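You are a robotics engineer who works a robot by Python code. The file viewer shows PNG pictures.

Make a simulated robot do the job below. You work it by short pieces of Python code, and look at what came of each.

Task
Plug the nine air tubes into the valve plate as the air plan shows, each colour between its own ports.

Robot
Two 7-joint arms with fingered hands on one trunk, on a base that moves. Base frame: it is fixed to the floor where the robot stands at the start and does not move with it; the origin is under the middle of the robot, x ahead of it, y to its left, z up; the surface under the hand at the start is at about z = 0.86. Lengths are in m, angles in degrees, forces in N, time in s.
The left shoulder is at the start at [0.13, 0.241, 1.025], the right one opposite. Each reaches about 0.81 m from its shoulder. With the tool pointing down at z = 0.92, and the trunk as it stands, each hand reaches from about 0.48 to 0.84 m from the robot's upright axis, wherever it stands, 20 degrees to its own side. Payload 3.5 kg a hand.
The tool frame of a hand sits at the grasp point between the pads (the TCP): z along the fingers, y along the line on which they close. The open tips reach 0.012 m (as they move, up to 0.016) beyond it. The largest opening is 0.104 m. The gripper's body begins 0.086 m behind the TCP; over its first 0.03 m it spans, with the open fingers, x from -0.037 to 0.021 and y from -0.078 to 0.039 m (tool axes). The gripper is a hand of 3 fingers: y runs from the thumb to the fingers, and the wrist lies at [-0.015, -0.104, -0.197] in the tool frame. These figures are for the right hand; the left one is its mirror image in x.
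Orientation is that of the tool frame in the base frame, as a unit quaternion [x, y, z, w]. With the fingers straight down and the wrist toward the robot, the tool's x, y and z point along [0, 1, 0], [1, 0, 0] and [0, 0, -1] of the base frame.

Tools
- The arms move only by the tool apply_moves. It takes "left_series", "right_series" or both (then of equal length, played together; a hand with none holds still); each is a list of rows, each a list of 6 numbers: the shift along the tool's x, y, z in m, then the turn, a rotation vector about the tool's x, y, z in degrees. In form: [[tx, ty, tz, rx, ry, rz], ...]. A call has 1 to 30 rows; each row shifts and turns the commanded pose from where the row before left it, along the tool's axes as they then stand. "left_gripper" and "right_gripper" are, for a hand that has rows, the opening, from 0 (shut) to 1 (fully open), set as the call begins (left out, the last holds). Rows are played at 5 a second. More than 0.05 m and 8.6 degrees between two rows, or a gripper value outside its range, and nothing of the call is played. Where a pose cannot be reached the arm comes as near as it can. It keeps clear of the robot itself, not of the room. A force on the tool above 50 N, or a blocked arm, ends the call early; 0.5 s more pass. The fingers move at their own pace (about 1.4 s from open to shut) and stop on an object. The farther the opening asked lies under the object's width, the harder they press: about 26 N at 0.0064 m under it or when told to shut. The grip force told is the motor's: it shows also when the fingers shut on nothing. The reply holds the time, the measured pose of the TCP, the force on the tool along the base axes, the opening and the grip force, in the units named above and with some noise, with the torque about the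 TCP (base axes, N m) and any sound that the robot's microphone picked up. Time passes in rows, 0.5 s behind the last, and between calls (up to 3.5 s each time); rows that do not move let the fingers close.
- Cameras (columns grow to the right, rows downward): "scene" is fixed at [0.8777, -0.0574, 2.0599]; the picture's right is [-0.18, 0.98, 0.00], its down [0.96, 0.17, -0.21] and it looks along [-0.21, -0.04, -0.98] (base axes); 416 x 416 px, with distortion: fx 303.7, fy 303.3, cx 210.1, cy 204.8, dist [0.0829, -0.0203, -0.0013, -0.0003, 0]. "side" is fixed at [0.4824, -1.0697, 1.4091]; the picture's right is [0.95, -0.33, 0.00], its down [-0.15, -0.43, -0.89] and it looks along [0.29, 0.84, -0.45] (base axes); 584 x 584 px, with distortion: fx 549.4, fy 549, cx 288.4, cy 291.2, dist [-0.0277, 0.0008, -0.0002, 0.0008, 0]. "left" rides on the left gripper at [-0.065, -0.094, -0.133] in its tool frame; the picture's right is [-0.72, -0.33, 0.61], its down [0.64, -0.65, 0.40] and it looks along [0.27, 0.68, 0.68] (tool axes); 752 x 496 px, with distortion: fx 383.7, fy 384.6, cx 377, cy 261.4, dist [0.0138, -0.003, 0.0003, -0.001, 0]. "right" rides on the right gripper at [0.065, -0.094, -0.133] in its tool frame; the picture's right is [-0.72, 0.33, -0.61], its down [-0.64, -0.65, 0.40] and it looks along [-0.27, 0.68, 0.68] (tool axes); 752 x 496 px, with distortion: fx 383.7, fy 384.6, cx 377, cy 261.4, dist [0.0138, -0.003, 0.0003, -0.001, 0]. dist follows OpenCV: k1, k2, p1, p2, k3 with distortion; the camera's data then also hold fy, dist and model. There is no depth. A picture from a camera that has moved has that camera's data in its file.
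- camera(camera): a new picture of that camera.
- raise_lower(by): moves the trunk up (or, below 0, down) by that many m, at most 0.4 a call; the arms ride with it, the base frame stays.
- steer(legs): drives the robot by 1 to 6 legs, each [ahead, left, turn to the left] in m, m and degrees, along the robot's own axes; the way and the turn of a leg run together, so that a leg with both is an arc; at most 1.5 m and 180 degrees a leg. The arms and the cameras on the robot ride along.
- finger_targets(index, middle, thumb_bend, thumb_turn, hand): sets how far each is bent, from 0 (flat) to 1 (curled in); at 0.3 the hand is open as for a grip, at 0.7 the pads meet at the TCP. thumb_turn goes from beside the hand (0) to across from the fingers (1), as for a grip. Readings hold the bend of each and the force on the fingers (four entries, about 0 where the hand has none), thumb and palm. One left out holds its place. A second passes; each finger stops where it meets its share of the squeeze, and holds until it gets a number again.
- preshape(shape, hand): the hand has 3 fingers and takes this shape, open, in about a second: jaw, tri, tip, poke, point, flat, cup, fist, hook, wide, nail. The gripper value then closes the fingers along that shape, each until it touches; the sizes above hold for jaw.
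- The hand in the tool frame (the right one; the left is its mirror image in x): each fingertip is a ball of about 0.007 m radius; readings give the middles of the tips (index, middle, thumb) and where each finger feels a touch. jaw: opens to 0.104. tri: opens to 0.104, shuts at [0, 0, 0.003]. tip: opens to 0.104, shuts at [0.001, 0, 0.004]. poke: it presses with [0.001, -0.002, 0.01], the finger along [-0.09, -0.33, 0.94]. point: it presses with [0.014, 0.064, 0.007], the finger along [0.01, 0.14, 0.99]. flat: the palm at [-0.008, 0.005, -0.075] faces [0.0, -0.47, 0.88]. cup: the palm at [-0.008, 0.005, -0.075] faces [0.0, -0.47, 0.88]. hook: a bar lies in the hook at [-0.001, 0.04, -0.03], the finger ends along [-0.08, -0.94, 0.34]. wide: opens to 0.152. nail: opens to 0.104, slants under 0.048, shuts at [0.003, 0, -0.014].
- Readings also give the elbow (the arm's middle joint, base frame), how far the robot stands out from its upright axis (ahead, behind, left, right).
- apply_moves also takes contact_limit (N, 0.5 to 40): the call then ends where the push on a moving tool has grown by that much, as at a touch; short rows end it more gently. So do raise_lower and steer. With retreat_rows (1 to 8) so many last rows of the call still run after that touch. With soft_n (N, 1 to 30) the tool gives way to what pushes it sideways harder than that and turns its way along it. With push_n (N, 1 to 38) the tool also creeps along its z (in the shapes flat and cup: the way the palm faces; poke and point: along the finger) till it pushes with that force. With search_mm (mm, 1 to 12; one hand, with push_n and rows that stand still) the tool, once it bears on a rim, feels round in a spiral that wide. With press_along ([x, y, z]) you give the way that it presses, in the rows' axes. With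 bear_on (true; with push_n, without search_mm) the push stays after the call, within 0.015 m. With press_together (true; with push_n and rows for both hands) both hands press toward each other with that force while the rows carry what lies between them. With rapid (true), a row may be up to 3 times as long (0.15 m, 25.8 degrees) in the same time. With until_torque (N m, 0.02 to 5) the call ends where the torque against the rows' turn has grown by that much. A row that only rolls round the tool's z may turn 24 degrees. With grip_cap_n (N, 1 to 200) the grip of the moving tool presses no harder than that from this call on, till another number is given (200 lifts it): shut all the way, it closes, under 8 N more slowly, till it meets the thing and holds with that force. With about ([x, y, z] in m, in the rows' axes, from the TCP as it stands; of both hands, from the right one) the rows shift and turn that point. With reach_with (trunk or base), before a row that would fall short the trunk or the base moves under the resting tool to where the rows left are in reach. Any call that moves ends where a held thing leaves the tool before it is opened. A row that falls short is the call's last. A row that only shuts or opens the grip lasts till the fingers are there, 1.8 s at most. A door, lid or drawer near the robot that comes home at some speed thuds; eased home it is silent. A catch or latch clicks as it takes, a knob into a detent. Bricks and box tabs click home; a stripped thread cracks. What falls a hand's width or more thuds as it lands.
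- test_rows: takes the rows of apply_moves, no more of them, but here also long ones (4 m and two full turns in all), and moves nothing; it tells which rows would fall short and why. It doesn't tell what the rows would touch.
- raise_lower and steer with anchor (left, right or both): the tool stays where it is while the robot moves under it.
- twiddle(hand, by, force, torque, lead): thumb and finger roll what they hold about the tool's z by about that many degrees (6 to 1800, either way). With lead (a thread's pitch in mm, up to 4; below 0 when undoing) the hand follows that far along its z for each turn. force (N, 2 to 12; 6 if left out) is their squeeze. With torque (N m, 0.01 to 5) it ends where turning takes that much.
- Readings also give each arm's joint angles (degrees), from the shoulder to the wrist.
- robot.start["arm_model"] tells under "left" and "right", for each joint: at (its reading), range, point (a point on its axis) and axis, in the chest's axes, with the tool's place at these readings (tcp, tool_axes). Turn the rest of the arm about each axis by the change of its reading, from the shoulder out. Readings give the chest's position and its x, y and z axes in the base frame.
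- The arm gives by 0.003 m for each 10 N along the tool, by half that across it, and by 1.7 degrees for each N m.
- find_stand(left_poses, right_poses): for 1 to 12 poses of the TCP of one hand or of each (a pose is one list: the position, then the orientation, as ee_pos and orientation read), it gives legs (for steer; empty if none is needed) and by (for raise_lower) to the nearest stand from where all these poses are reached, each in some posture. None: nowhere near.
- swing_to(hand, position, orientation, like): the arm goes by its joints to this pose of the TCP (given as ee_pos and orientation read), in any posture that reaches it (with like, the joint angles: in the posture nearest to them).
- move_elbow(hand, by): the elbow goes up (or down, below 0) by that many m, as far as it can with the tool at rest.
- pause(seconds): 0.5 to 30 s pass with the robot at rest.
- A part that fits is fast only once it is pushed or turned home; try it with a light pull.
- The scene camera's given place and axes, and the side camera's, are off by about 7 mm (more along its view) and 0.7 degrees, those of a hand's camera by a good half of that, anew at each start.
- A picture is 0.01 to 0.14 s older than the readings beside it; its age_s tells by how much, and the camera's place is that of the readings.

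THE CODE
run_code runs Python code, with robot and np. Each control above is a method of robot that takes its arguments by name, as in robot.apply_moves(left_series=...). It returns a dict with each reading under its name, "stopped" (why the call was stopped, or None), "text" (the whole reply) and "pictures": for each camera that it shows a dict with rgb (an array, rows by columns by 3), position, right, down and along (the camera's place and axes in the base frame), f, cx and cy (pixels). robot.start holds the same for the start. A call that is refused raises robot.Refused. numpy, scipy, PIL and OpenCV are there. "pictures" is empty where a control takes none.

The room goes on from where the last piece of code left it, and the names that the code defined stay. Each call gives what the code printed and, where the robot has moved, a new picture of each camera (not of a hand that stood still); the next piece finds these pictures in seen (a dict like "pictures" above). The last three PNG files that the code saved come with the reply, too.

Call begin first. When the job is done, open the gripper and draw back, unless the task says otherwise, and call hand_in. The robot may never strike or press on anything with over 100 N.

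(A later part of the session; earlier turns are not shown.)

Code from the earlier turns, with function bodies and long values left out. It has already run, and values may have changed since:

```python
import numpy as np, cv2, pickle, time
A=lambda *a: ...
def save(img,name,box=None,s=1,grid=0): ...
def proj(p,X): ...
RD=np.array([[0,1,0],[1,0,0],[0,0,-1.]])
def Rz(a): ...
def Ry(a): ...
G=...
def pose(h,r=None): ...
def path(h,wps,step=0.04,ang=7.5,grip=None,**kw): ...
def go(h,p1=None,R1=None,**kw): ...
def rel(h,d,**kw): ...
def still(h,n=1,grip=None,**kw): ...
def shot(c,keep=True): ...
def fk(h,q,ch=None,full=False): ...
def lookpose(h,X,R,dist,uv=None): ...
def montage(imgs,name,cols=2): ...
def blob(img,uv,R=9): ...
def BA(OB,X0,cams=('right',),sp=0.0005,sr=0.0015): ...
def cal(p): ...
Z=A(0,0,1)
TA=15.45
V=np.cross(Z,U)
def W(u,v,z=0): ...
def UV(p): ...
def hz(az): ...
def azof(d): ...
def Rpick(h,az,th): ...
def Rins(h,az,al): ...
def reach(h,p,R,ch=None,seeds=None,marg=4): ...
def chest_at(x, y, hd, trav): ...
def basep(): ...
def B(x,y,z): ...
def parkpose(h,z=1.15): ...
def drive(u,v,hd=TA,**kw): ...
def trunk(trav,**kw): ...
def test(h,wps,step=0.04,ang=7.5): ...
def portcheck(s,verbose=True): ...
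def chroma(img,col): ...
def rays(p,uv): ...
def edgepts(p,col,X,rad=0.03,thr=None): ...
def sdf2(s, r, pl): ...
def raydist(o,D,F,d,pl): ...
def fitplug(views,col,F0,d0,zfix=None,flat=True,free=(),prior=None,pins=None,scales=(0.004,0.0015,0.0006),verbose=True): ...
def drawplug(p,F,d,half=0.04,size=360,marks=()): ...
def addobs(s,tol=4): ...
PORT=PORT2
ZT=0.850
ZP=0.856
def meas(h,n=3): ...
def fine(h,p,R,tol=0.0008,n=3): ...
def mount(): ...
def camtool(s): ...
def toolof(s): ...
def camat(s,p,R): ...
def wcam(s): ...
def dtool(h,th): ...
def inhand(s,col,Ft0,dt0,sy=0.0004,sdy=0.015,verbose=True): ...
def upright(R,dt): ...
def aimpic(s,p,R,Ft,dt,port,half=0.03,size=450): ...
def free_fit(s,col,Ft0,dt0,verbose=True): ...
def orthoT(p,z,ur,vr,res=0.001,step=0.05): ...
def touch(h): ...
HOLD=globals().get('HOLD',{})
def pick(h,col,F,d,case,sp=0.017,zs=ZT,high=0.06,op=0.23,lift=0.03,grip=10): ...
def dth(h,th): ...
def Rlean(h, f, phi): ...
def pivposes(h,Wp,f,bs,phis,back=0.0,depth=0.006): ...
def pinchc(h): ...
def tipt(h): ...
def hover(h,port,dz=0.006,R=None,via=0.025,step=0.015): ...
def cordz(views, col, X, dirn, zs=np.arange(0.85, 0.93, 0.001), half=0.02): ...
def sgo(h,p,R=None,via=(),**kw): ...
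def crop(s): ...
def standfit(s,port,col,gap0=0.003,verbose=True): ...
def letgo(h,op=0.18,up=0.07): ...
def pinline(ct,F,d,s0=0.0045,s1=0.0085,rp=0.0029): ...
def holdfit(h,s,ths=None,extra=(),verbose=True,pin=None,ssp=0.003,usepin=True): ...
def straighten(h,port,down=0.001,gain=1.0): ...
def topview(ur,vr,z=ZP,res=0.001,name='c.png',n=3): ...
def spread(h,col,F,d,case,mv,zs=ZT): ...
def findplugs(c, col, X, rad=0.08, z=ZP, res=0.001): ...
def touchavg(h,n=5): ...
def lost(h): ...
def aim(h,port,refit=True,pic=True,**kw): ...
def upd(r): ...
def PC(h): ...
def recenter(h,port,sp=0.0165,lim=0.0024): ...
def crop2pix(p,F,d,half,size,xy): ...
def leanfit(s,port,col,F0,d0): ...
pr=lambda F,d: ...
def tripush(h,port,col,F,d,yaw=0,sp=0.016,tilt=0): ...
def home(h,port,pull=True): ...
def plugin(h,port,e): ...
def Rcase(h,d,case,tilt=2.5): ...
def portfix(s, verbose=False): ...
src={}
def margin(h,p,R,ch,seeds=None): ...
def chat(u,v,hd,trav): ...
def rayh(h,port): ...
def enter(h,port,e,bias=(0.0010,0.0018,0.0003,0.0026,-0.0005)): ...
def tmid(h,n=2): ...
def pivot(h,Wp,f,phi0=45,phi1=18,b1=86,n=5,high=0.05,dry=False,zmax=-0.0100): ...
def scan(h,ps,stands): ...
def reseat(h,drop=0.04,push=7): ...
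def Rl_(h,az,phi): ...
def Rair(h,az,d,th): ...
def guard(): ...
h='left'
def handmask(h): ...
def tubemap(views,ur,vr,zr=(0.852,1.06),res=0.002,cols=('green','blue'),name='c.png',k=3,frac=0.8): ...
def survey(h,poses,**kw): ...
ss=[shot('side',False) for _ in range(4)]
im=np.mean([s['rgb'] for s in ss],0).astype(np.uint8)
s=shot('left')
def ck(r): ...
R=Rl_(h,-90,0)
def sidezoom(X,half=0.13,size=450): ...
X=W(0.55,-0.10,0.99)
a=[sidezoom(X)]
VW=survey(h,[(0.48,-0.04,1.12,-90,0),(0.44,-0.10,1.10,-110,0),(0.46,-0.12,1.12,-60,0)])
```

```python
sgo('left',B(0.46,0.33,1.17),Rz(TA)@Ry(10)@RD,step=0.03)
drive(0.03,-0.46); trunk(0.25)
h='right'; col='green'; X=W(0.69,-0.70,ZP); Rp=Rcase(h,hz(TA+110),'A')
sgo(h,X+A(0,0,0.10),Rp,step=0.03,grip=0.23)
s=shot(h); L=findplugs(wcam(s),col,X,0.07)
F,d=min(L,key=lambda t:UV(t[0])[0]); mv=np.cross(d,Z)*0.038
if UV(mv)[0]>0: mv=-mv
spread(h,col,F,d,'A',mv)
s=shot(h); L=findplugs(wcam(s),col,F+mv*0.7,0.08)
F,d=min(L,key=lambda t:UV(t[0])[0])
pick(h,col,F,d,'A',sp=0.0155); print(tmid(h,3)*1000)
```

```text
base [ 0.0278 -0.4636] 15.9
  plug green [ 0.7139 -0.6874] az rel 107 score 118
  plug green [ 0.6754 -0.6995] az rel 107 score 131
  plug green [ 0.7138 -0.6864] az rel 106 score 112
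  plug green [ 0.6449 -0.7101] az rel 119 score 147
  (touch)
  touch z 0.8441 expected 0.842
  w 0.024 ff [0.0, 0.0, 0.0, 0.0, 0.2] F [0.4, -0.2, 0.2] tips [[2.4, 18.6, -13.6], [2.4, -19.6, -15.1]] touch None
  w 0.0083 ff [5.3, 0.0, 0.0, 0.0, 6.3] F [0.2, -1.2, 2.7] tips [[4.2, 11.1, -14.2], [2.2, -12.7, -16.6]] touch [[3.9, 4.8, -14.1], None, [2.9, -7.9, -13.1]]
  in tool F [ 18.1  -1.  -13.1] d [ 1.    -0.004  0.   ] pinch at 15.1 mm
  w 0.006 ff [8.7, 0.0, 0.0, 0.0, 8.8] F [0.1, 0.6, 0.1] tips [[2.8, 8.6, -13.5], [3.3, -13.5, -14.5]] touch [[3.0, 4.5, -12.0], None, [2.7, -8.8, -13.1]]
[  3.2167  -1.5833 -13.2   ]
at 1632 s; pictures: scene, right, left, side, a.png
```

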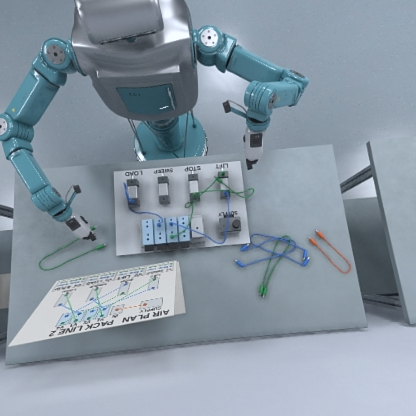

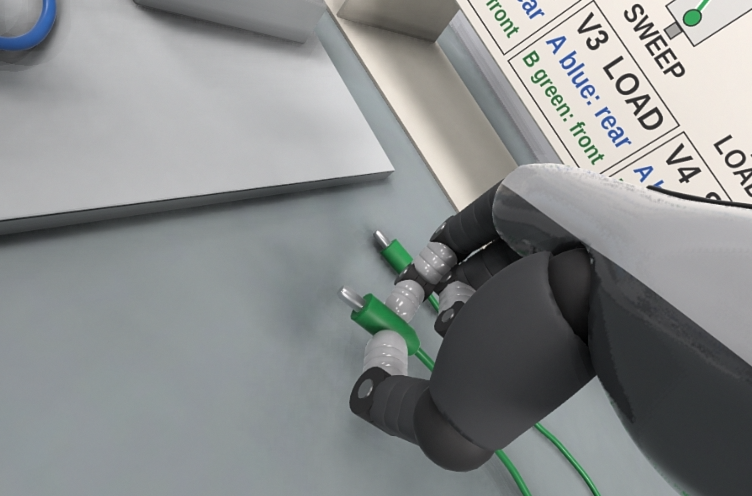

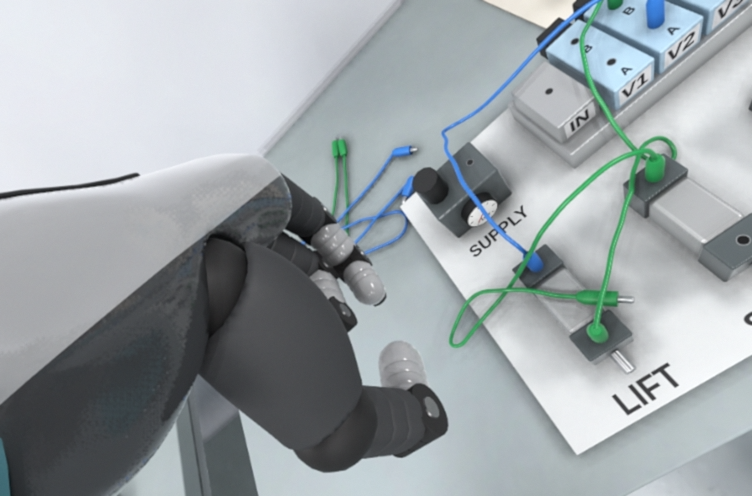

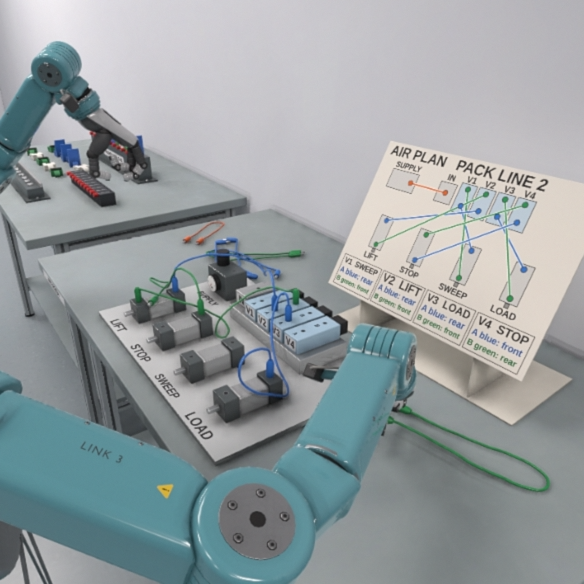

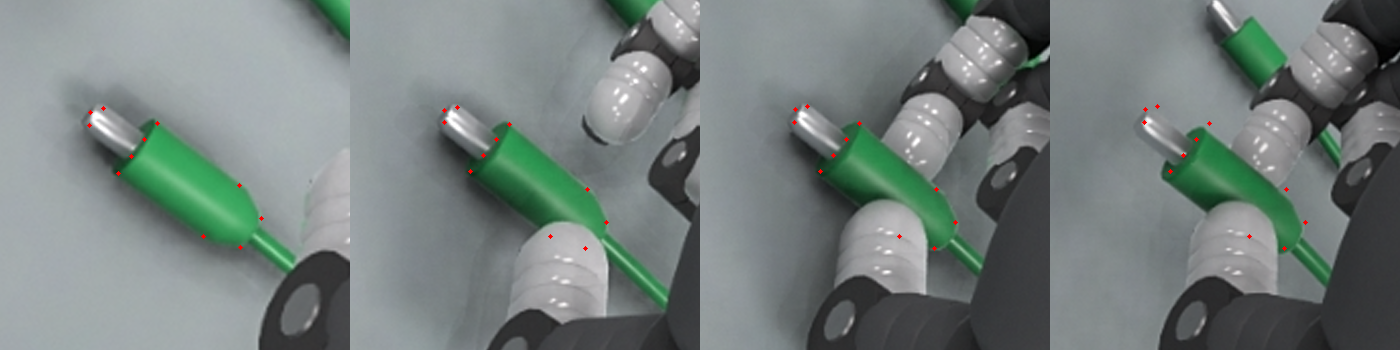

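```python
open('lib30.py','w').write('''
def rescoop(h,drop=0.045,push=4,op=0.2):
    r=rel(h,(0,0,-drop),step=0.003,contact_limit=2)
    if not r['stopped']: raise RuntimeError('no touch')
    still(h,3,grip=op); r=rel(h,(0,0,-0.006),step=0.0015,contact_limit=2); touch(h)
    r=still(h,3,push_n=push); r=still(h,6,grip=0.0,grip_cap_n=5,push_n=push); touch(h)
    if lost(h): raise RuntimeError('nothing gripped')
    still(h,2,grip=0.0,grip_cap_n=10)
    rel(h,(0,0,0.008),step=0.008); rel(h,(0,0,0.02),step=0.008); m=tmid(h,4); print('  mid',m*1000)
    s=shot(h); F,d=holdfit(h,s,ths=[-10,0,10],usepin=False); HOLD[h]['sp']=float((F-PC(h))@d); save(drawplug(camtool(s),F,d,0.035,400),'a.png')
''')
exec(open('lib30.py').read())
rescoop(h)
```

```text
(touch)
  (touch)
  w 0.0211 ff [0.1, 0.0, 0.0, 0.0, 1.8] F [0.3, 0.1, 2.3] tips [[2.4, 18.5, -13.5], [2.4, -17.8, -15.5]] touch [None, None, [0.6, -19.2, -8.2]]
  w 0.0092 ff [6.4, 0.1, 0.1, 0.1, 6.6] F [-0.3, -1.3, 4.8] tips [[2.7, 10.4, -13.7], [3.0, -12.5, -15.8]] touch [[4.2, 7.0, -11.7], None, [3.2, -9.2, -14.9]]
  mid [  3.0125  -0.8625 -14.5   ]
  hold d [ 1.   -0.02 -0.03] th -1.7 sp 15.4 off [0.  0.  0.2] tip [ 30.4  -2.7 -15.1] score 112
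at 1644 s; pictures: scene, right, side, a.png
```

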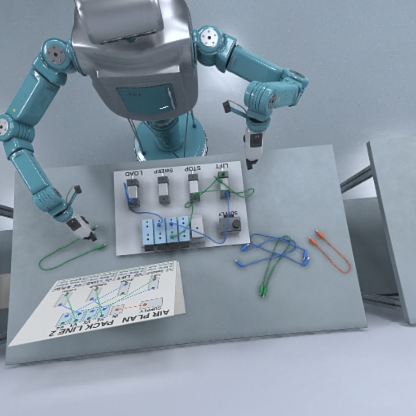

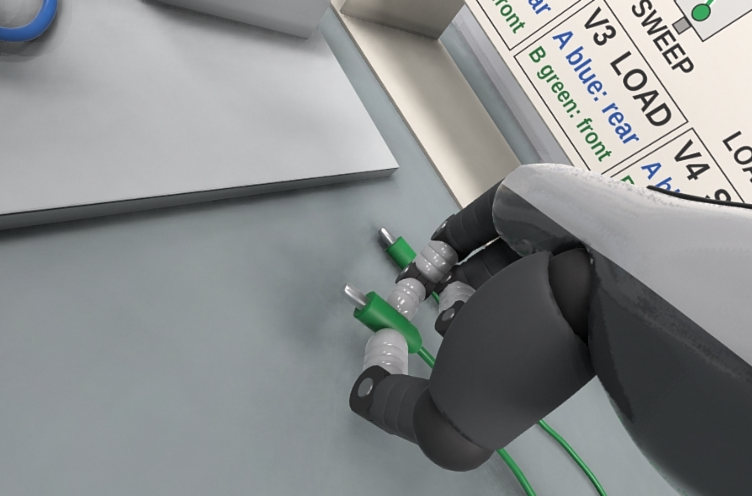

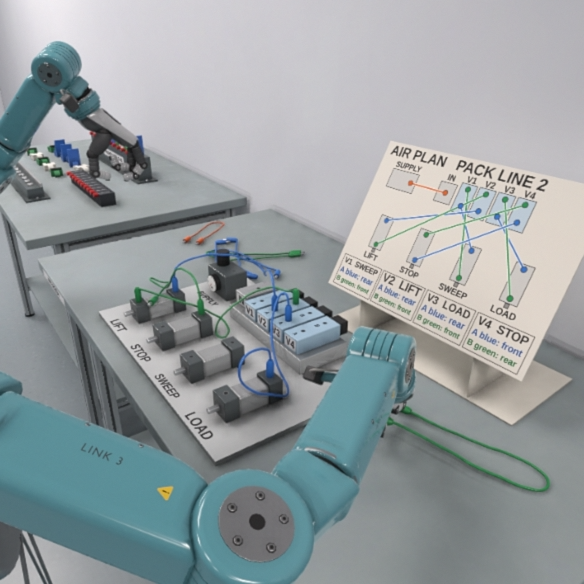

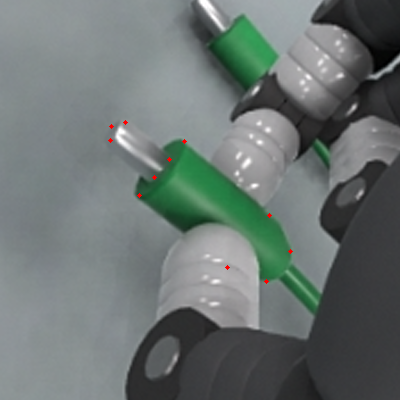

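```python
p,R=pose(h); Rn=Rcase(h,V,'A')
sgo(h,W(0.55,-0.70,0.99),Rn,via=[(p+A(0,0,0.06),R)],step=0.015)
drive(-0.02,-0.38,anchor='right'); trunk(0.29,anchor='right')
sgo(h,W(0.47,-0.51,1.0),Rn,via=[(W(0.46,-0.62,1.0),Rn)],step=0.015)
F,d=holdfit(h,shot(h),ths=[-10,0,10],usepin=False); HOLD[h]['th']=float(np.clip(HOLD[h]['th'],-12,8))
pivot(h,PORT['SWEEPf']-V*0.020,V)
topview((0.36,0.9),(-1.0,-0.3),res=0.0008,name='c.png');
```

```text
base [-0.0146 -0.3758] 15.4
  hold d [ 1.   -0.01 -0.06] th -3.7 sp 15.4 off [ 0.  -0.   0.5] tip [ 30.4  -2.3 -15.8] score 101 
  pivot -4:x2.9,z-14.8,g8 11:x3.0,z-14.1,g7 25:x2.1,z-12.0,g8 39:x2.4,z-11.6,g8 54:x3.0,z-11.6,g9 68:x2.3,z-10.0,g9 free z-12.2
  hold d [ 0.63 -0.02  0.77] th 50.7 sp 16.4 off [-2.5 -0.6  2. ] tip [18.5 -3.1  9.5] score 151 pin 2.4/0.20*
at 1672 s; pictures: scene, right, left, side, b.png, c.png
```

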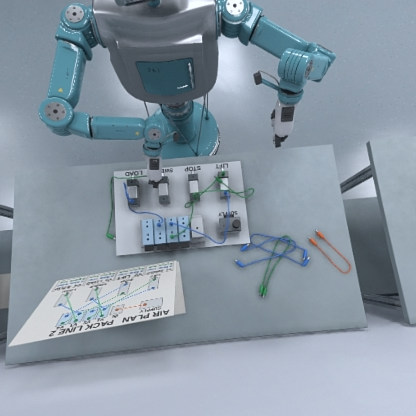

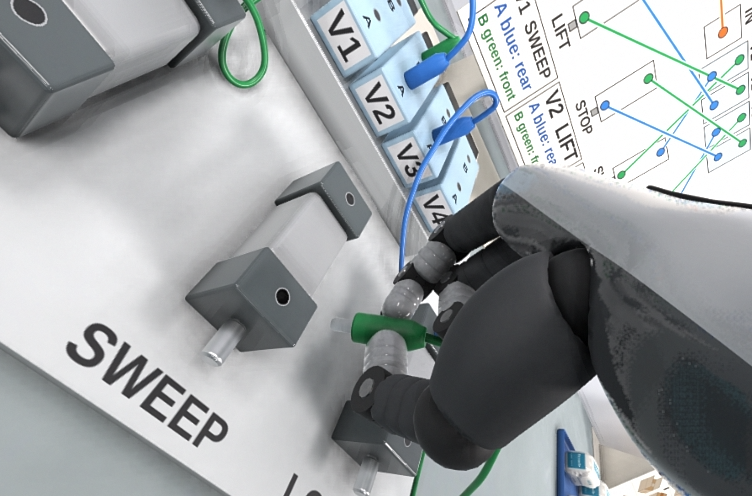

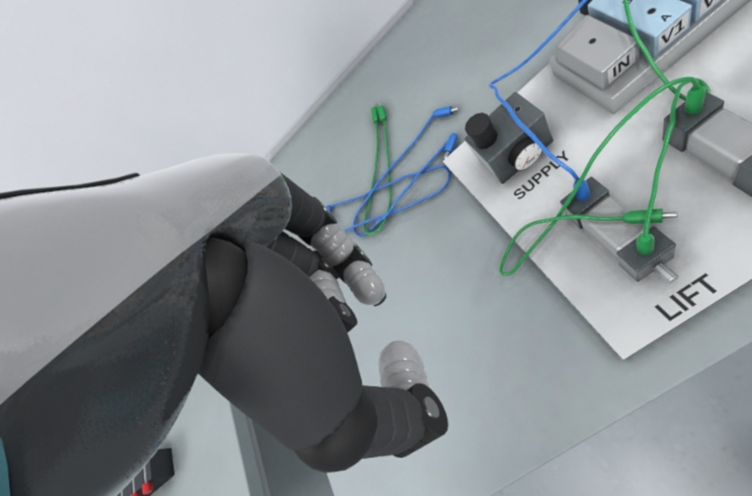

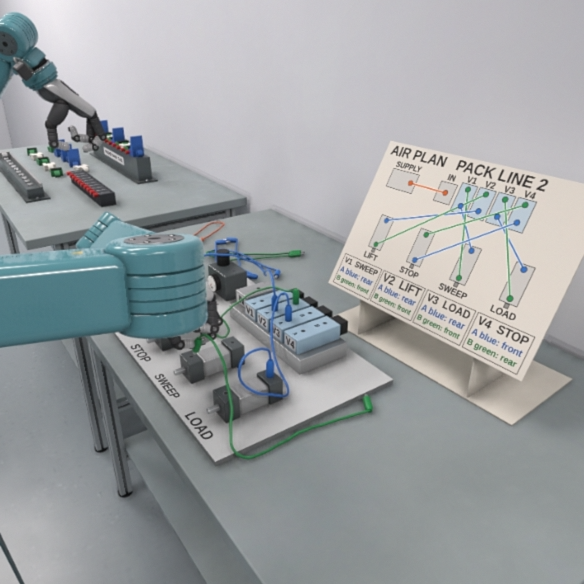

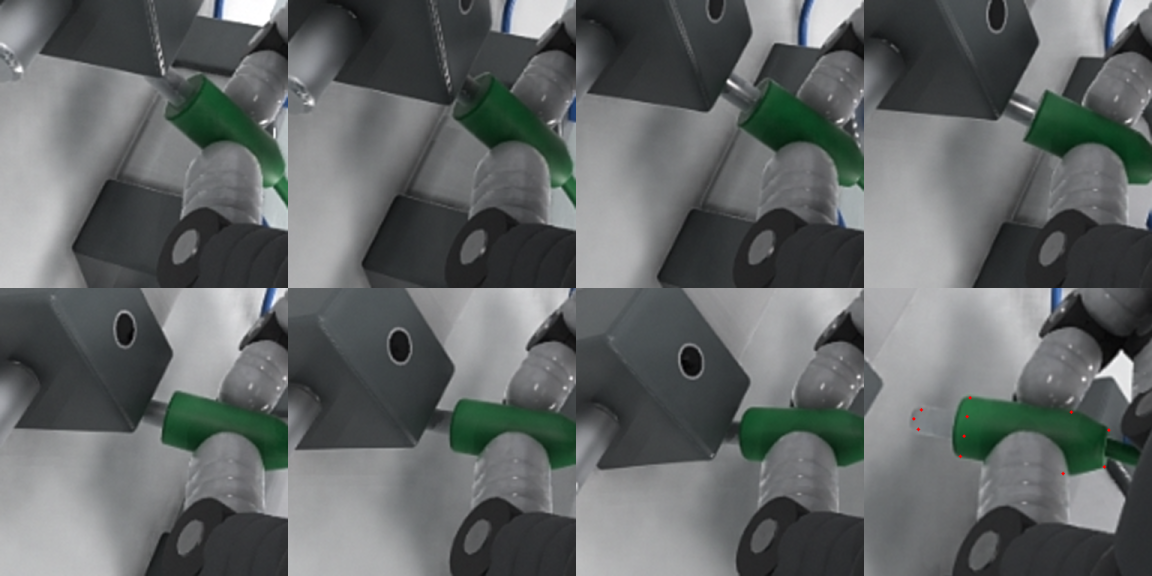

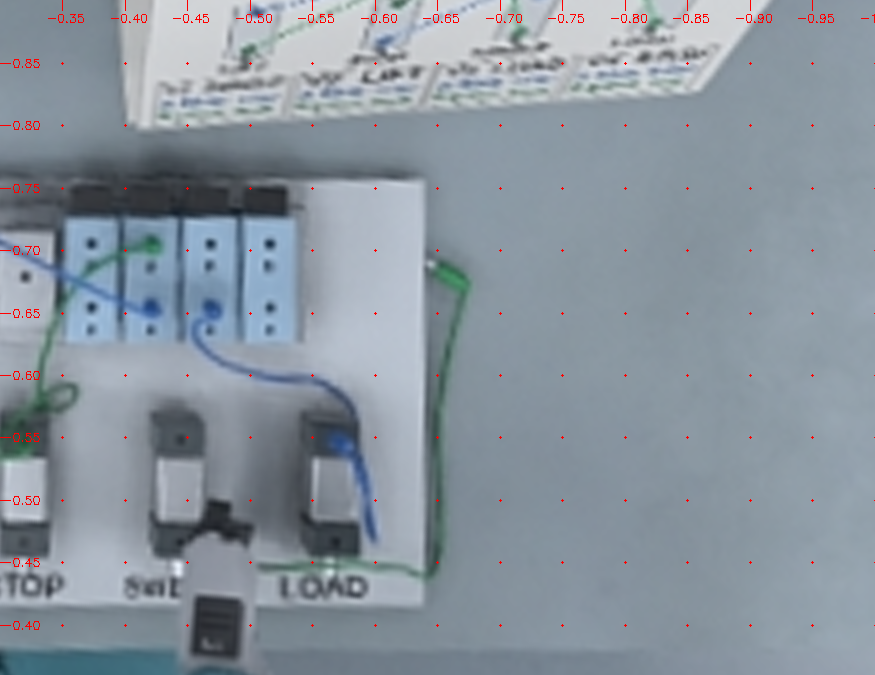

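```python
port='LOADf'
rel(h,(0,0,0.02),step=0.01)
hover(h,port,dz=0.010,via=0.025); e=aim(h,port,pic=False)
hover(h,port,dz=0.007,via=0); e=aim(h,port)
e=enter(h,port,e); print(G['bias'][-1])
home(h,port)
```

```text
tip-port [-1.3  1.2  9.3] lean [-4.9  8.1] th 43 sp 16.1 off 3.4 ports 3 True Fz -0.2
  tip-port [ 2.1 -1.5  7.2] lean [ 3.6 -4.5] th 48 sp 16.3 off 3.5 ports 0 False Fz -0.9
  tip-port [ 0.  -0.9  3.1] lean [ 2.4 -2.9] th 46 sp 16.2 off 3.6 ports 0 False Fz 0.1
  tip-port [ 1.9 -2.   2.5] lean [ 4.4 -5.6] th 49 sp 16.4 off 3.6 ports 0 False Fz -0.4
  tip-port [-0.3 -0.1  1.7] lean [ 2.1 -3. ] th 46 sp 16.3 off 3.6 ports 1 True Fz 0.3
  tip-port [ 0.8 -1.  -2.4] lean [ 3.2 -4.5] th 47 sp 16.3 off 3.6 ports 1 True Fz 0.3
  tip-port [-0.  -0.2 -1.2] lean [ 3.6 -2.3] th 45 sp 16.3 off 3.6 ports 0 False Fz 0.0
  (touch)
  tip-port [ 0.8 -0.8 -3.5] lean [ 4.5 -3.6] th 46 sp 15.8 off 3.5 ports 0 False Fz 0.0
  w 0.0057 ff [8.6, 0.1, 0.0, 0.0, 11.7] F [-3.3, -0.6, 3.1] tips [[3.4, 9.1, -14.1], [3.4, -13.3, -15.1]] touch [[2.5, 4.1, -12.0], None, [5.4, -10.0, -8.7]]
  tip-port [ 2.3 -1.5 -3.3] lean [ 2.  -0.7] th 43 sp 15.6 off 3.8 ports 0 False Fz 3.1
  tip-port [ 1.9 -1.3 -5.7] lean [ 1.6 -2.6] th 45 sp 15.4 off 3.7 ports 0 False Fz 4.8
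  w 0.0059 ff [9.5, 0.1, 0.1, 0.1, 13.0] F [-3.5, -1.3, 4.8] tips [[2.6, 9.2, -13.7], [1.8, -12.4, -15.0]] touch [[0.5, 4.2, -10.5], None, [3.8, -9.3, -8.3]]
('right', 'LOADf', np.float64(1.2), np.float64(0.2))
  >> heard: snap
  F[-11.3, -0.2, 17.6] gap 4.1 lean [ 2. -3.] sp 13.3 off 4.0
  F[-12.9, 1.0, 18.0] gap 4.1 lean [ 1. -2.] sp 12.2 off 3.8
  F[-13.4, 1.3, 17.5] gap 2.8 lean [ 1. -1.] sp 11.1 off 3.7
  F[-13.6, 1.0, 17.8] gap 0.1 lean [ 5. -7.] sp 12.1 off 3.0
  pull [-10.0, 4.0, -5.7]  standing: gap 0.7 mm xy [0.6 0.9] lean [ 3.6 -2.5]
at 1705 s; pictures: scene, right, side, a.png, b.png
```

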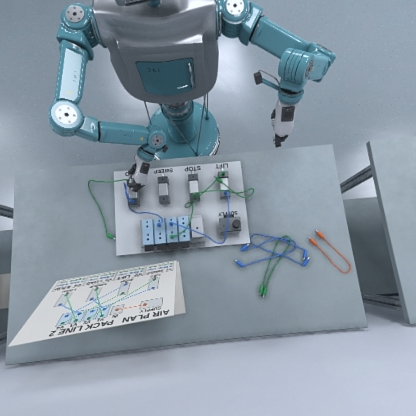

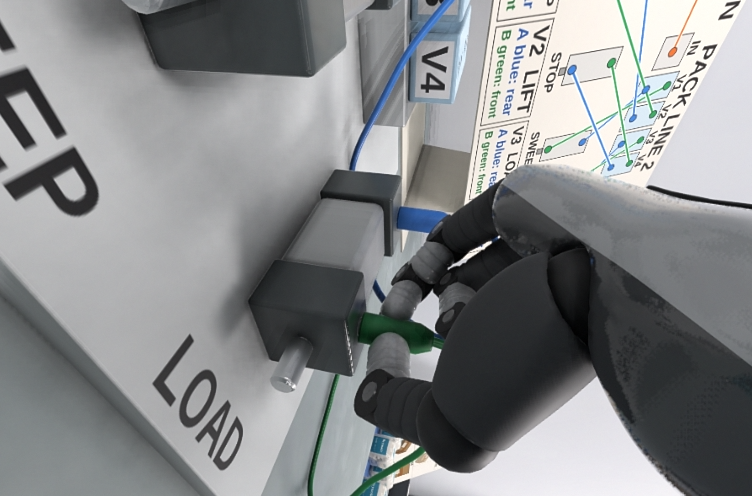

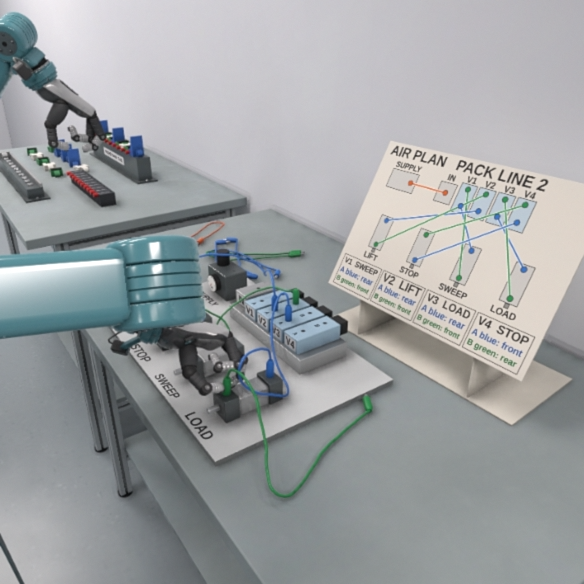

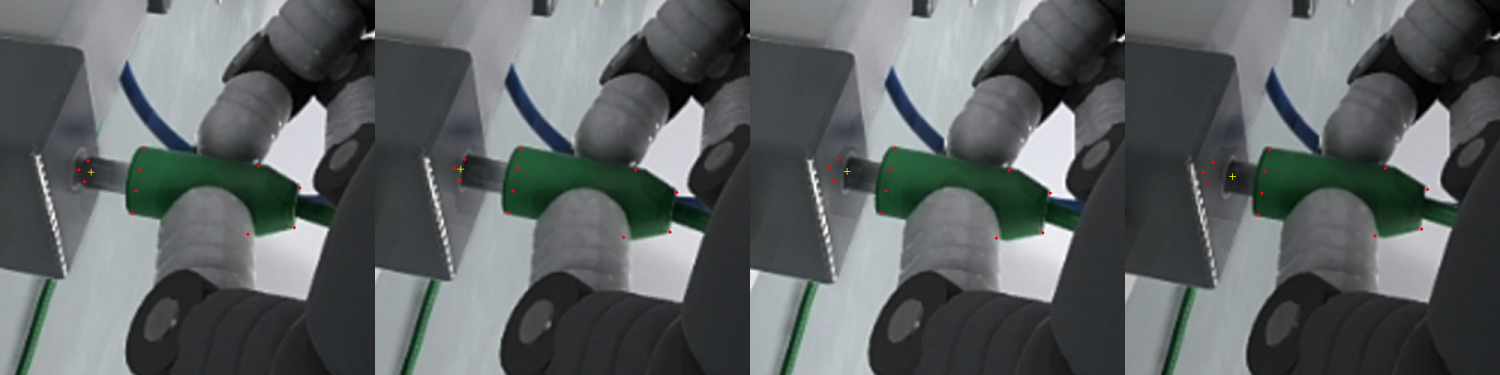

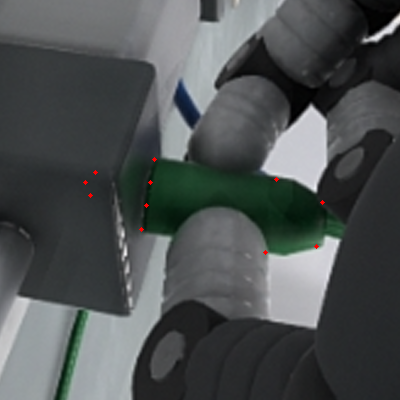

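```python
t=src['home'][1].replace("        if (snap and","        fl=A(G['st'][h+'_force'])*A(1,1,0)\n        if np.linalg.norm(fl)>3.5 and m@fl<0: m=m-unit(fl)*(m@unit(fl))\n        if (snap and")
exec(t); open('lib31.py','w').write(t)
fl=A(G['st'][h+'_force'])*A(1,1,0); rel(h,fl*0.00012,step=0.002)
still(h,3,grip=0.2); ck(rel(h,A(0,0,0.03)+V*0.008,step=0.008,contact_limit=3)); ck(rel(h,A(0,0,0.06)+V*0.02,step=0.015,contact_limit=3)); HOLD.pop(h,None)
ck(sgo(h,W(0.52,-0.60,1.07),Rn,step=0.02,contact_limit=3))
s=shot(h); standfit(s,port,col,0.0)
drive(0.03,-0.46,anchor='right'); trunk(0.24,anchor='right')
sgo(h,W(0.66,-0.68,0.98),Rcase(h,hz(TA+60),'A'),via=[(W(0.62,-0.69,1.05),Rn)],step=0.025)
s=shot(h); L=findplugs(wcam(s),col,W(0.68,-0.66,ZP),0.07)
topview((0.36,0.9),(-1.0,-0.3),res=0.0008,name='c.png');
```

```text
off target right 0.0043 0.4
  standing: gap 1.6 mm xy [-0.1 -0.1] lean [-0.6  3. ]
base [ 0.0275 -0.4616] 15.7
  plug green [ 0.6856 -0.6512] az rel 55 score 112
at 1724 s; pictures: scene, right, left, side, c.png
```

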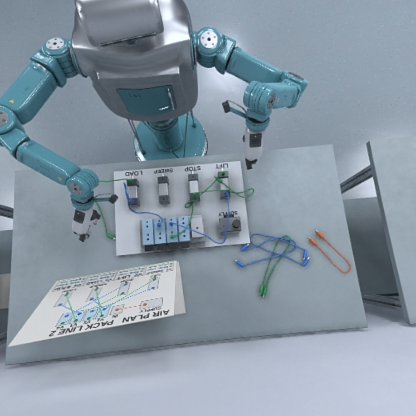

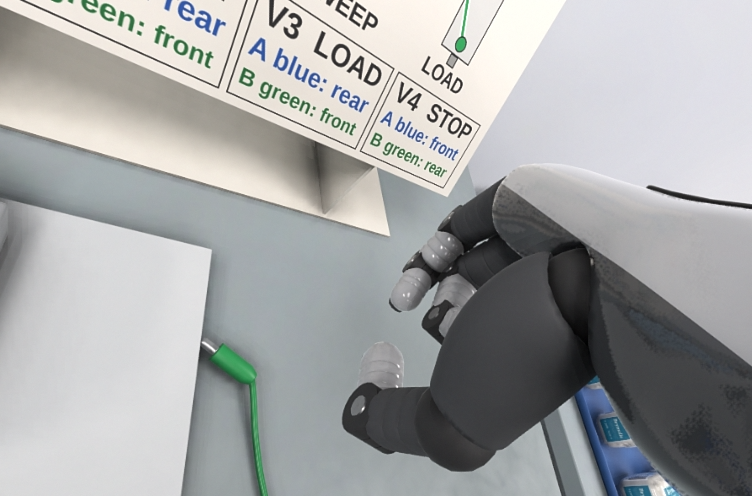

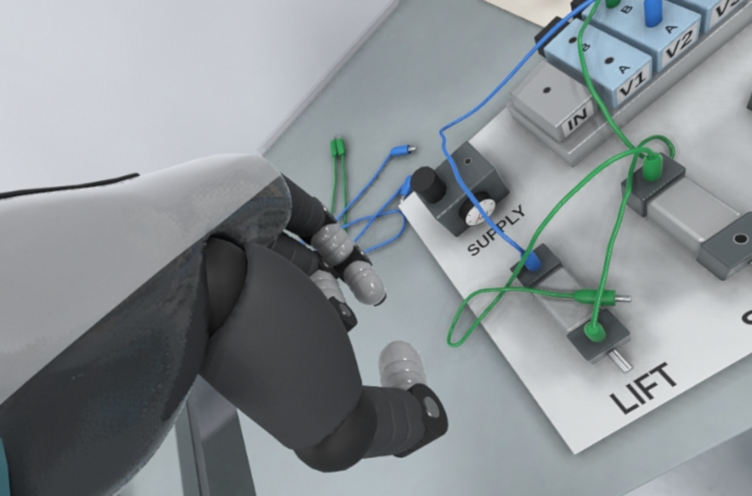

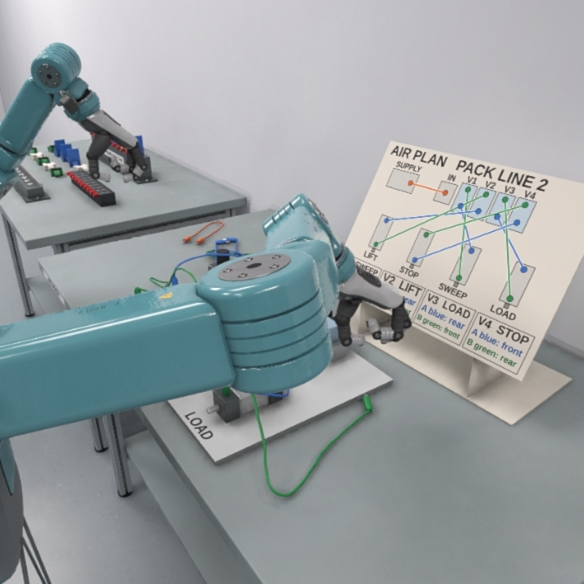

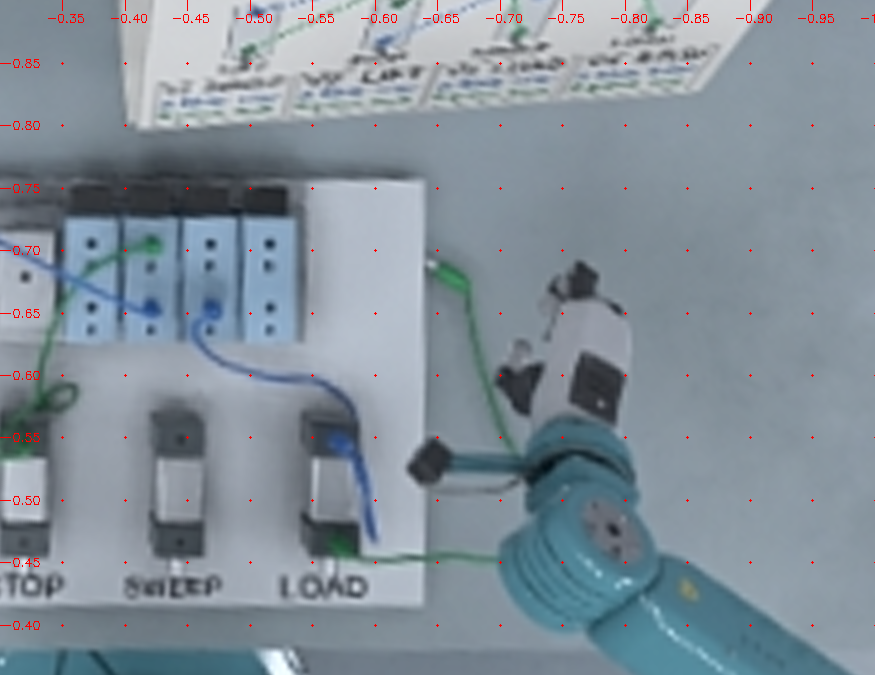

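```python
F,d=L[0]
drive(0.06,-0.60,hd=TA-8,anchor='right'); trunk(0.18,anchor='right'); print(UV(pose('left')[0]))
R=Rcase(h,d,'A'); p=F-d*0.014; p[2]=ZT+0.0125
wps=[(W(0.675,-0.72,0.866),Rcase(h,hz(TA+35),'A')),(W(0.655,-0.80,0.866),Rcase(h,hz(TA+5),'A')),(W(0.61,-0.87,0.864),Rcase(h,hz(TA-35),'A'))]
print(test(h,[(p+A(0,0,0.035),R),(p,R)]+wps)[:400])
```

```text
base [ 0.0626 -0.6007] 7.5
[ 0.5622 -0.3421  1.0637]
every row is in reach
right fingertips at the last pose, as now bent (base frame): [[0.816, -0.693, 0.877], [0.814, -0.667, 0.91], [0.829, -0.658, 0.877]]
at 1730 s; pictures: scene, left, side
```

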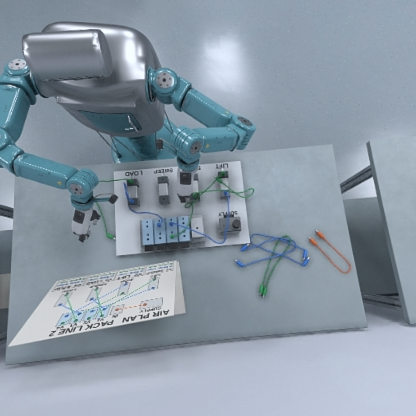

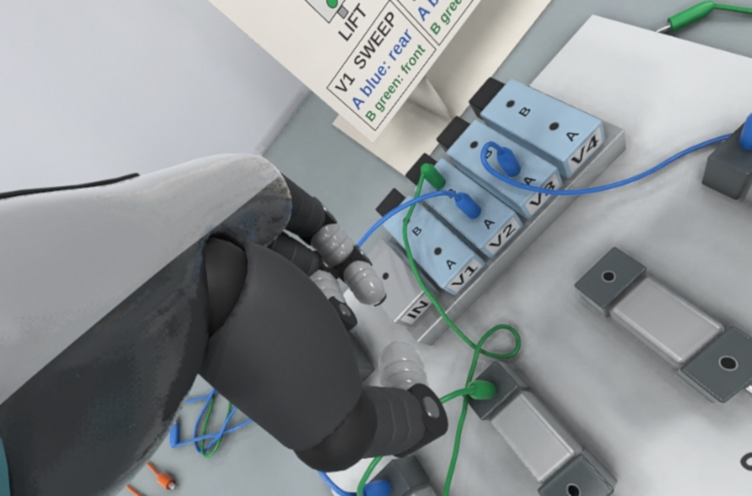

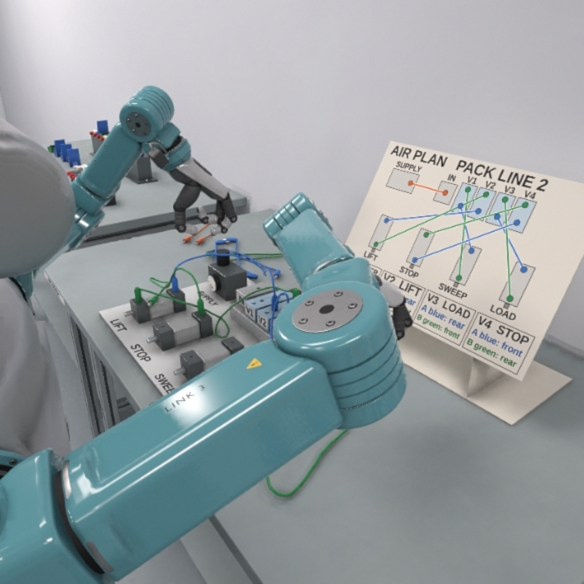

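```python
sgo(h,p+A(0,0,0.04),R); upd(robot.preshape(shape='tip',hand=h)); still(h,1,grip=0.22)
go(h,p+A(0,0,0.012),R,step=0.012); r=go(h,p,R,step=0.003,contact_limit=2.5); print(pose(h)[0][2]); touch(h)
if r['stopped']: rel(h,(0,0,0.001))
still(h,6,grip=0.0,grip_cap_n=5); touch(h); a=[crop(shot(h))]
z=pose(h)[0][2]+0.001
for q,Rq in wps:
    q=q.copy(); q[2]=z; r=path(h,[(q,Rq)],step=0.008,ang=4,contact_limit=3); a.append(crop(shot(h)))
    if r['stopped']: print(r['stopped']); break
upd(robot.pause(seconds=2)); still(h,4,grip=0.3); rel(h,(0,0,0.06),step=0.012); upd(robot.pause(seconds=1))
s=shot(h); L=findplugs(wcam(s),col,W(0.63,-0.86,ZP),0.09); montage(a,'a.png',4)
upd(robot.preshape(shape='nail',hand=h)); still(h,1,grip=0.23)
topview((0.36,0.9),(-1.05,-0.4),res=0.0008,name='c.png');
```

```text
0.8623
  w 0.0243 ff [0.1, 0.0, 0.0, 0.0, 2.1] F [0.1, 0.8, 2.2] tips [[-0.2, 18.0, 4.8], [-0.5, -20.5, 3.1]] touch [None, None, [3.4, -23.5, 11.3]]
  w 0.0062 ff [5.4, 0.1, 0.0, 0.0, 5.6] F [-0.8, -0.5, 1.4] tips [[1.4, 11.3, 3.7], [-0.1, -11.0, 3.7]] touch [[0.2, 7.0, 5.4], None, [1.5, -6.0, 5.9]]
  (touch)
stopped in row 6 (right hand): the force on the tool changed by as much as was asked; the commanded pose now lies on the row's line, as far along as the tool got
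at 1753 s; pictures: scene, right, side, a.png, c.png
```

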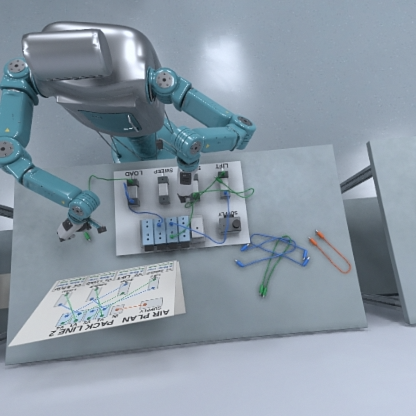

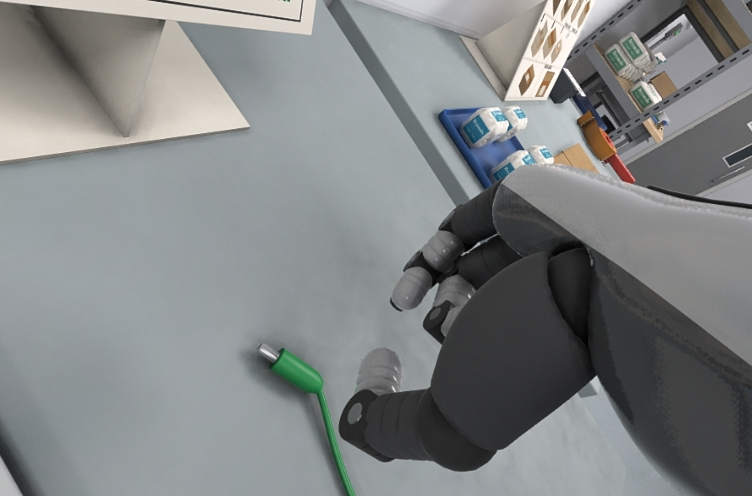

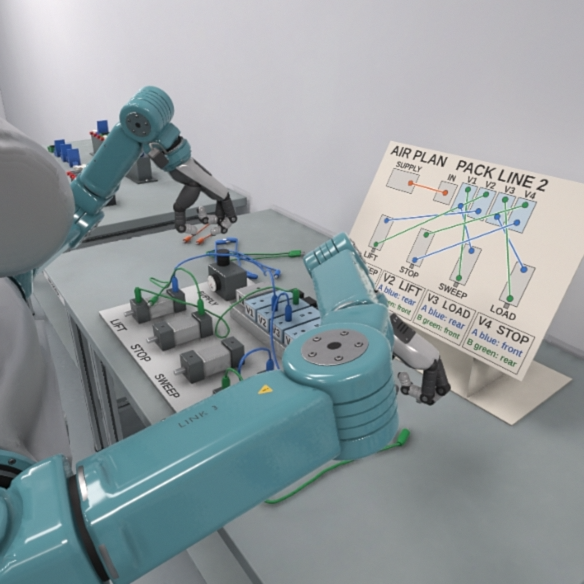

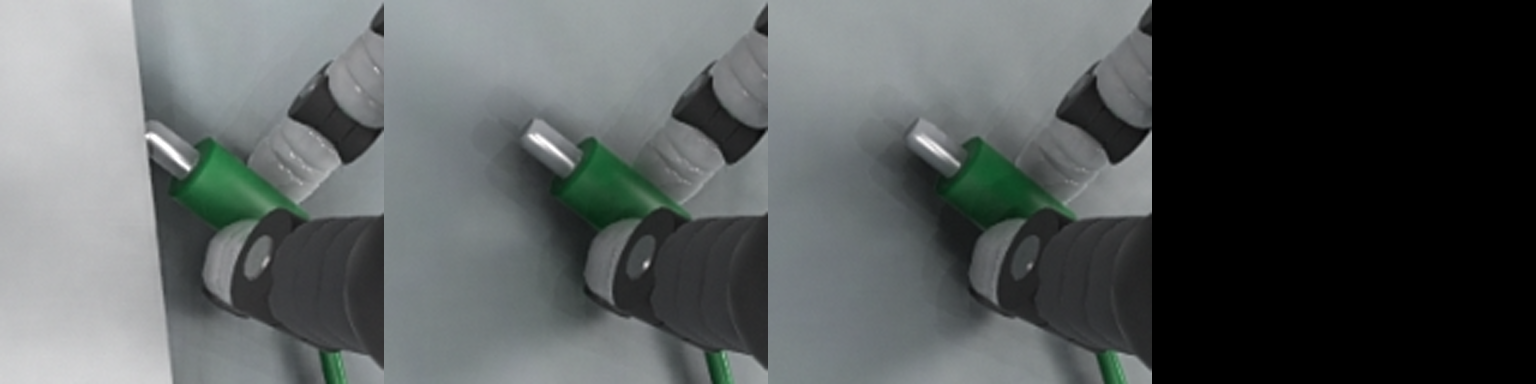

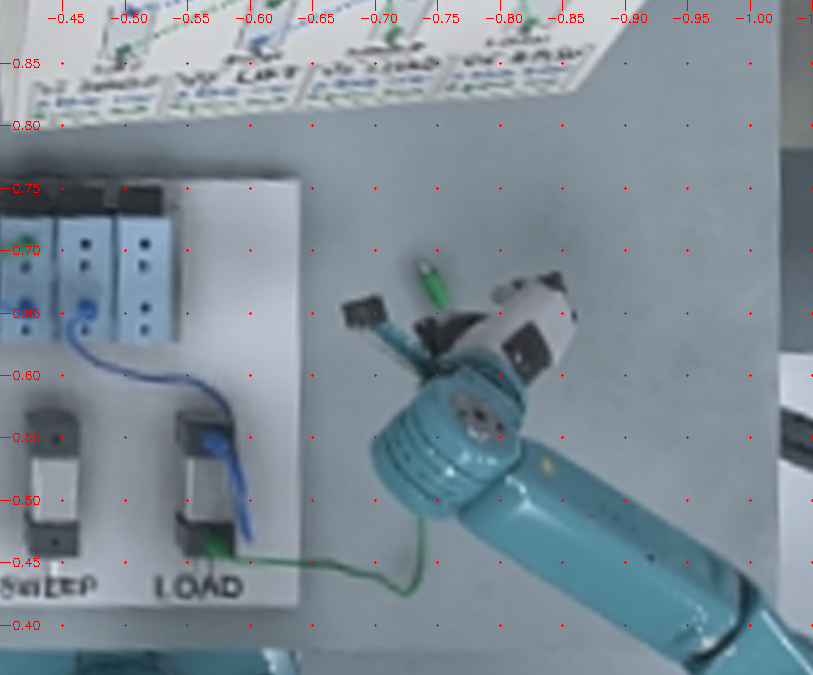

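```python
s=shot(h); L=findplugs(wcam(s),col,W(0.68,-0.745,ZP),0.06); F,d=L[0]
rel(h,(0,0,0.05),step=0.02); rel('left',(0,0,0.06),step=0.02)
drive(0.07,-0.62,hd=TA+5,anchor='right'); trunk(0.15,anchor='right'); print(UV(pose('left')[0]))
R=Rcase(h,d,'B'); p=F-d*0.014; p[2]=ZT+0.0125
wps=[(W(0.65,-0.82,0.885),Rcase(h,hz(TA-20),'B')),(W(0.60,-0.90,0.885),Rcase(h,hz(TA-65),'B')),(W(0.57,-0.95,0.885),Rcase(h,hz(TA-85),'B'))]
print(test(h,[(pose(h)[0],Rcase(h,V,'A')),(p+A(0,0,0.06),R),(p,R)]+wps)[:400])
```

```text
plug green [ 0.6797 -0.7441] az rel 24 score 116
base [ 0.0697 -0.6227] 20.3
[ 0.4962 -0.2546  1.0825]
every row is in reach
right fingertips at the last pose, as now bent (base frame): [[0.819, -0.756, 0.9], [0.8, -0.775, 0.932], [0.782, -0.77, 0.899]]
at 1761 s; pictures: scene, right, left, side
```

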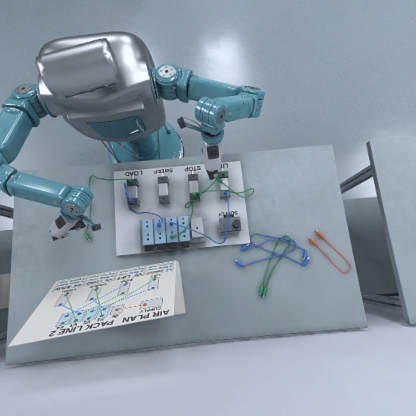

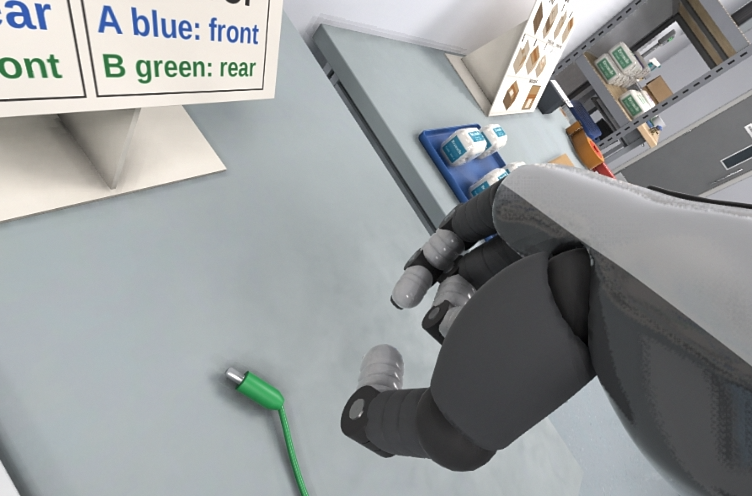

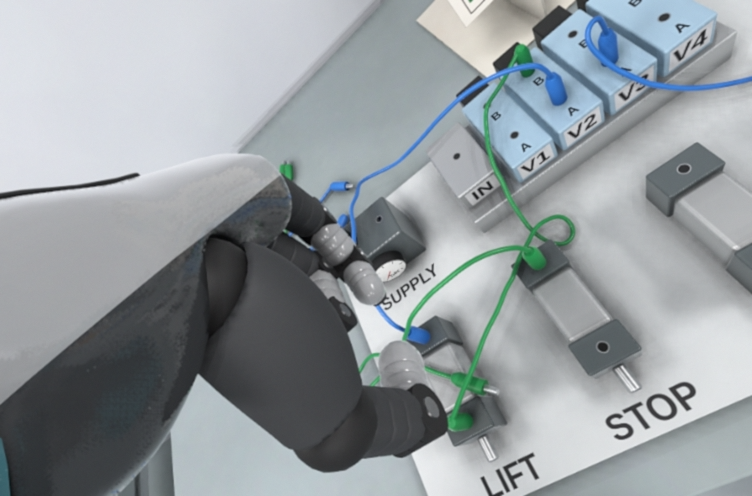

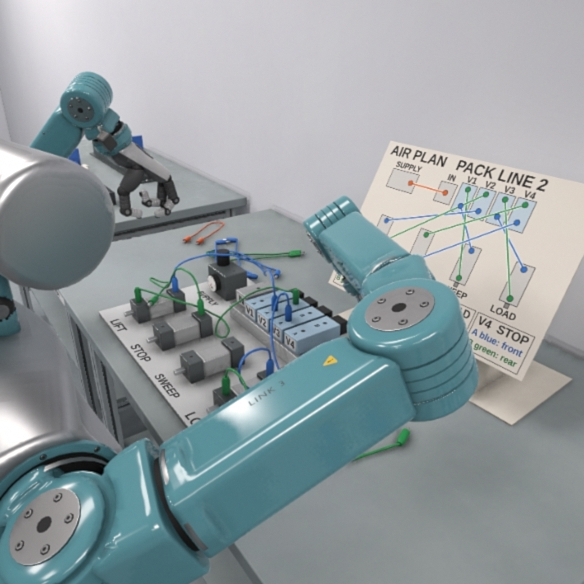

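```python
def blindpick(h,F,d,case,sp=0.015,zs=ZT,op=0.23,via=()):
    R=Rcase(h,d,case); p=F-d*sp-R@A(PC(h)[0],0,PC(h)[2]); p[2]=zs+0.0065+PC(h)[2]
    sgo(h,p+A(0,0,0.06),R,via=via,step=0.025,grip=op); ck(go(h,p+A(0,0,0.012),R,step=0.012,contact_limit=3))
    r=rel(h,(0,0,-0.018),step=0.002,contact_limit=2); print('  touch z',pose(h)[0][2],'expected',round(p[2],4))
    still(h,7,grip=0.0,grip_cap_n=5,push_n=3.5); touch(h)
    if lost(h): raise RuntimeError('nothing gripped')
    still(h,2,grip=0.0,grip_cap_n=10); rel(h,(0,0,0.008),step=0.008); rel(h,(0,0,0.015),step=0.008)
blindpick(h,F,d,'B',via=[(pose(h)[0],Rcase(h,V,'A'))])
for q,Rq in wps:
    q=q.copy(); q[2]=0.875; r=path(h,[(q,Rq)],step=0.008,ang=4,contact_limit=2.5); touch(h)
    if r['stopped']: print(r['stopped']); break
upd(robot.pause(seconds=2)); print(UV(pose(h)[0]))
topview((0.36,0.9),(-1.05,-0.4),res=0.0008,name='c.png');
```

```text
(touch)
  touch z 0.8444 expected 0.842
  w 0.0086 ff [6.7, 0.0, 0.0, 0.1, 7.4] F [-0.1, 0.0, 3.8] tips [[3.9, 9.4, -13.5], [2.8, -12.7, -16.7]] touch [[3.6, 5.8, -13.0], None, [3.1, -9.1, -14.0]]
  w 0.007 ff [8.3, 0.0, 0.0, 0.0, 8.1] F [-0.3, -0.5, -0.7] tips [[3.9, 9.0, -13.4], [3.1, -13.3, -14.5]] touch [[2.9, 5.0, -13.9], None, [2.8, -7.6, -14.8]]
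  w 0.0071 ff [8.3, 0.0, 0.0, 0.1, 8.1] F [0.5, -0.5, 0.2] tips [[3.9, 9.0, -13.4], [4.0, -12.9, -16.4]] touch [[4.6, 5.2, -13.4], None, [3.6, -8.2, -15.0]]
  w 0.007 ff [8.2, 0.1, 0.0, 0.0, 8.3] F [-0.4, -0.1, -0.2] tips [[3.4, 8.7, -13.9], [2.3, -13.0, -14.8]] touch [[2.7, 5.9, -14.0], None, [3.0, -7.6, -14.7]]
[ 0.568  -0.9484  0.8749]
at 1789 s; pictures: scene, right, side, c.png
```

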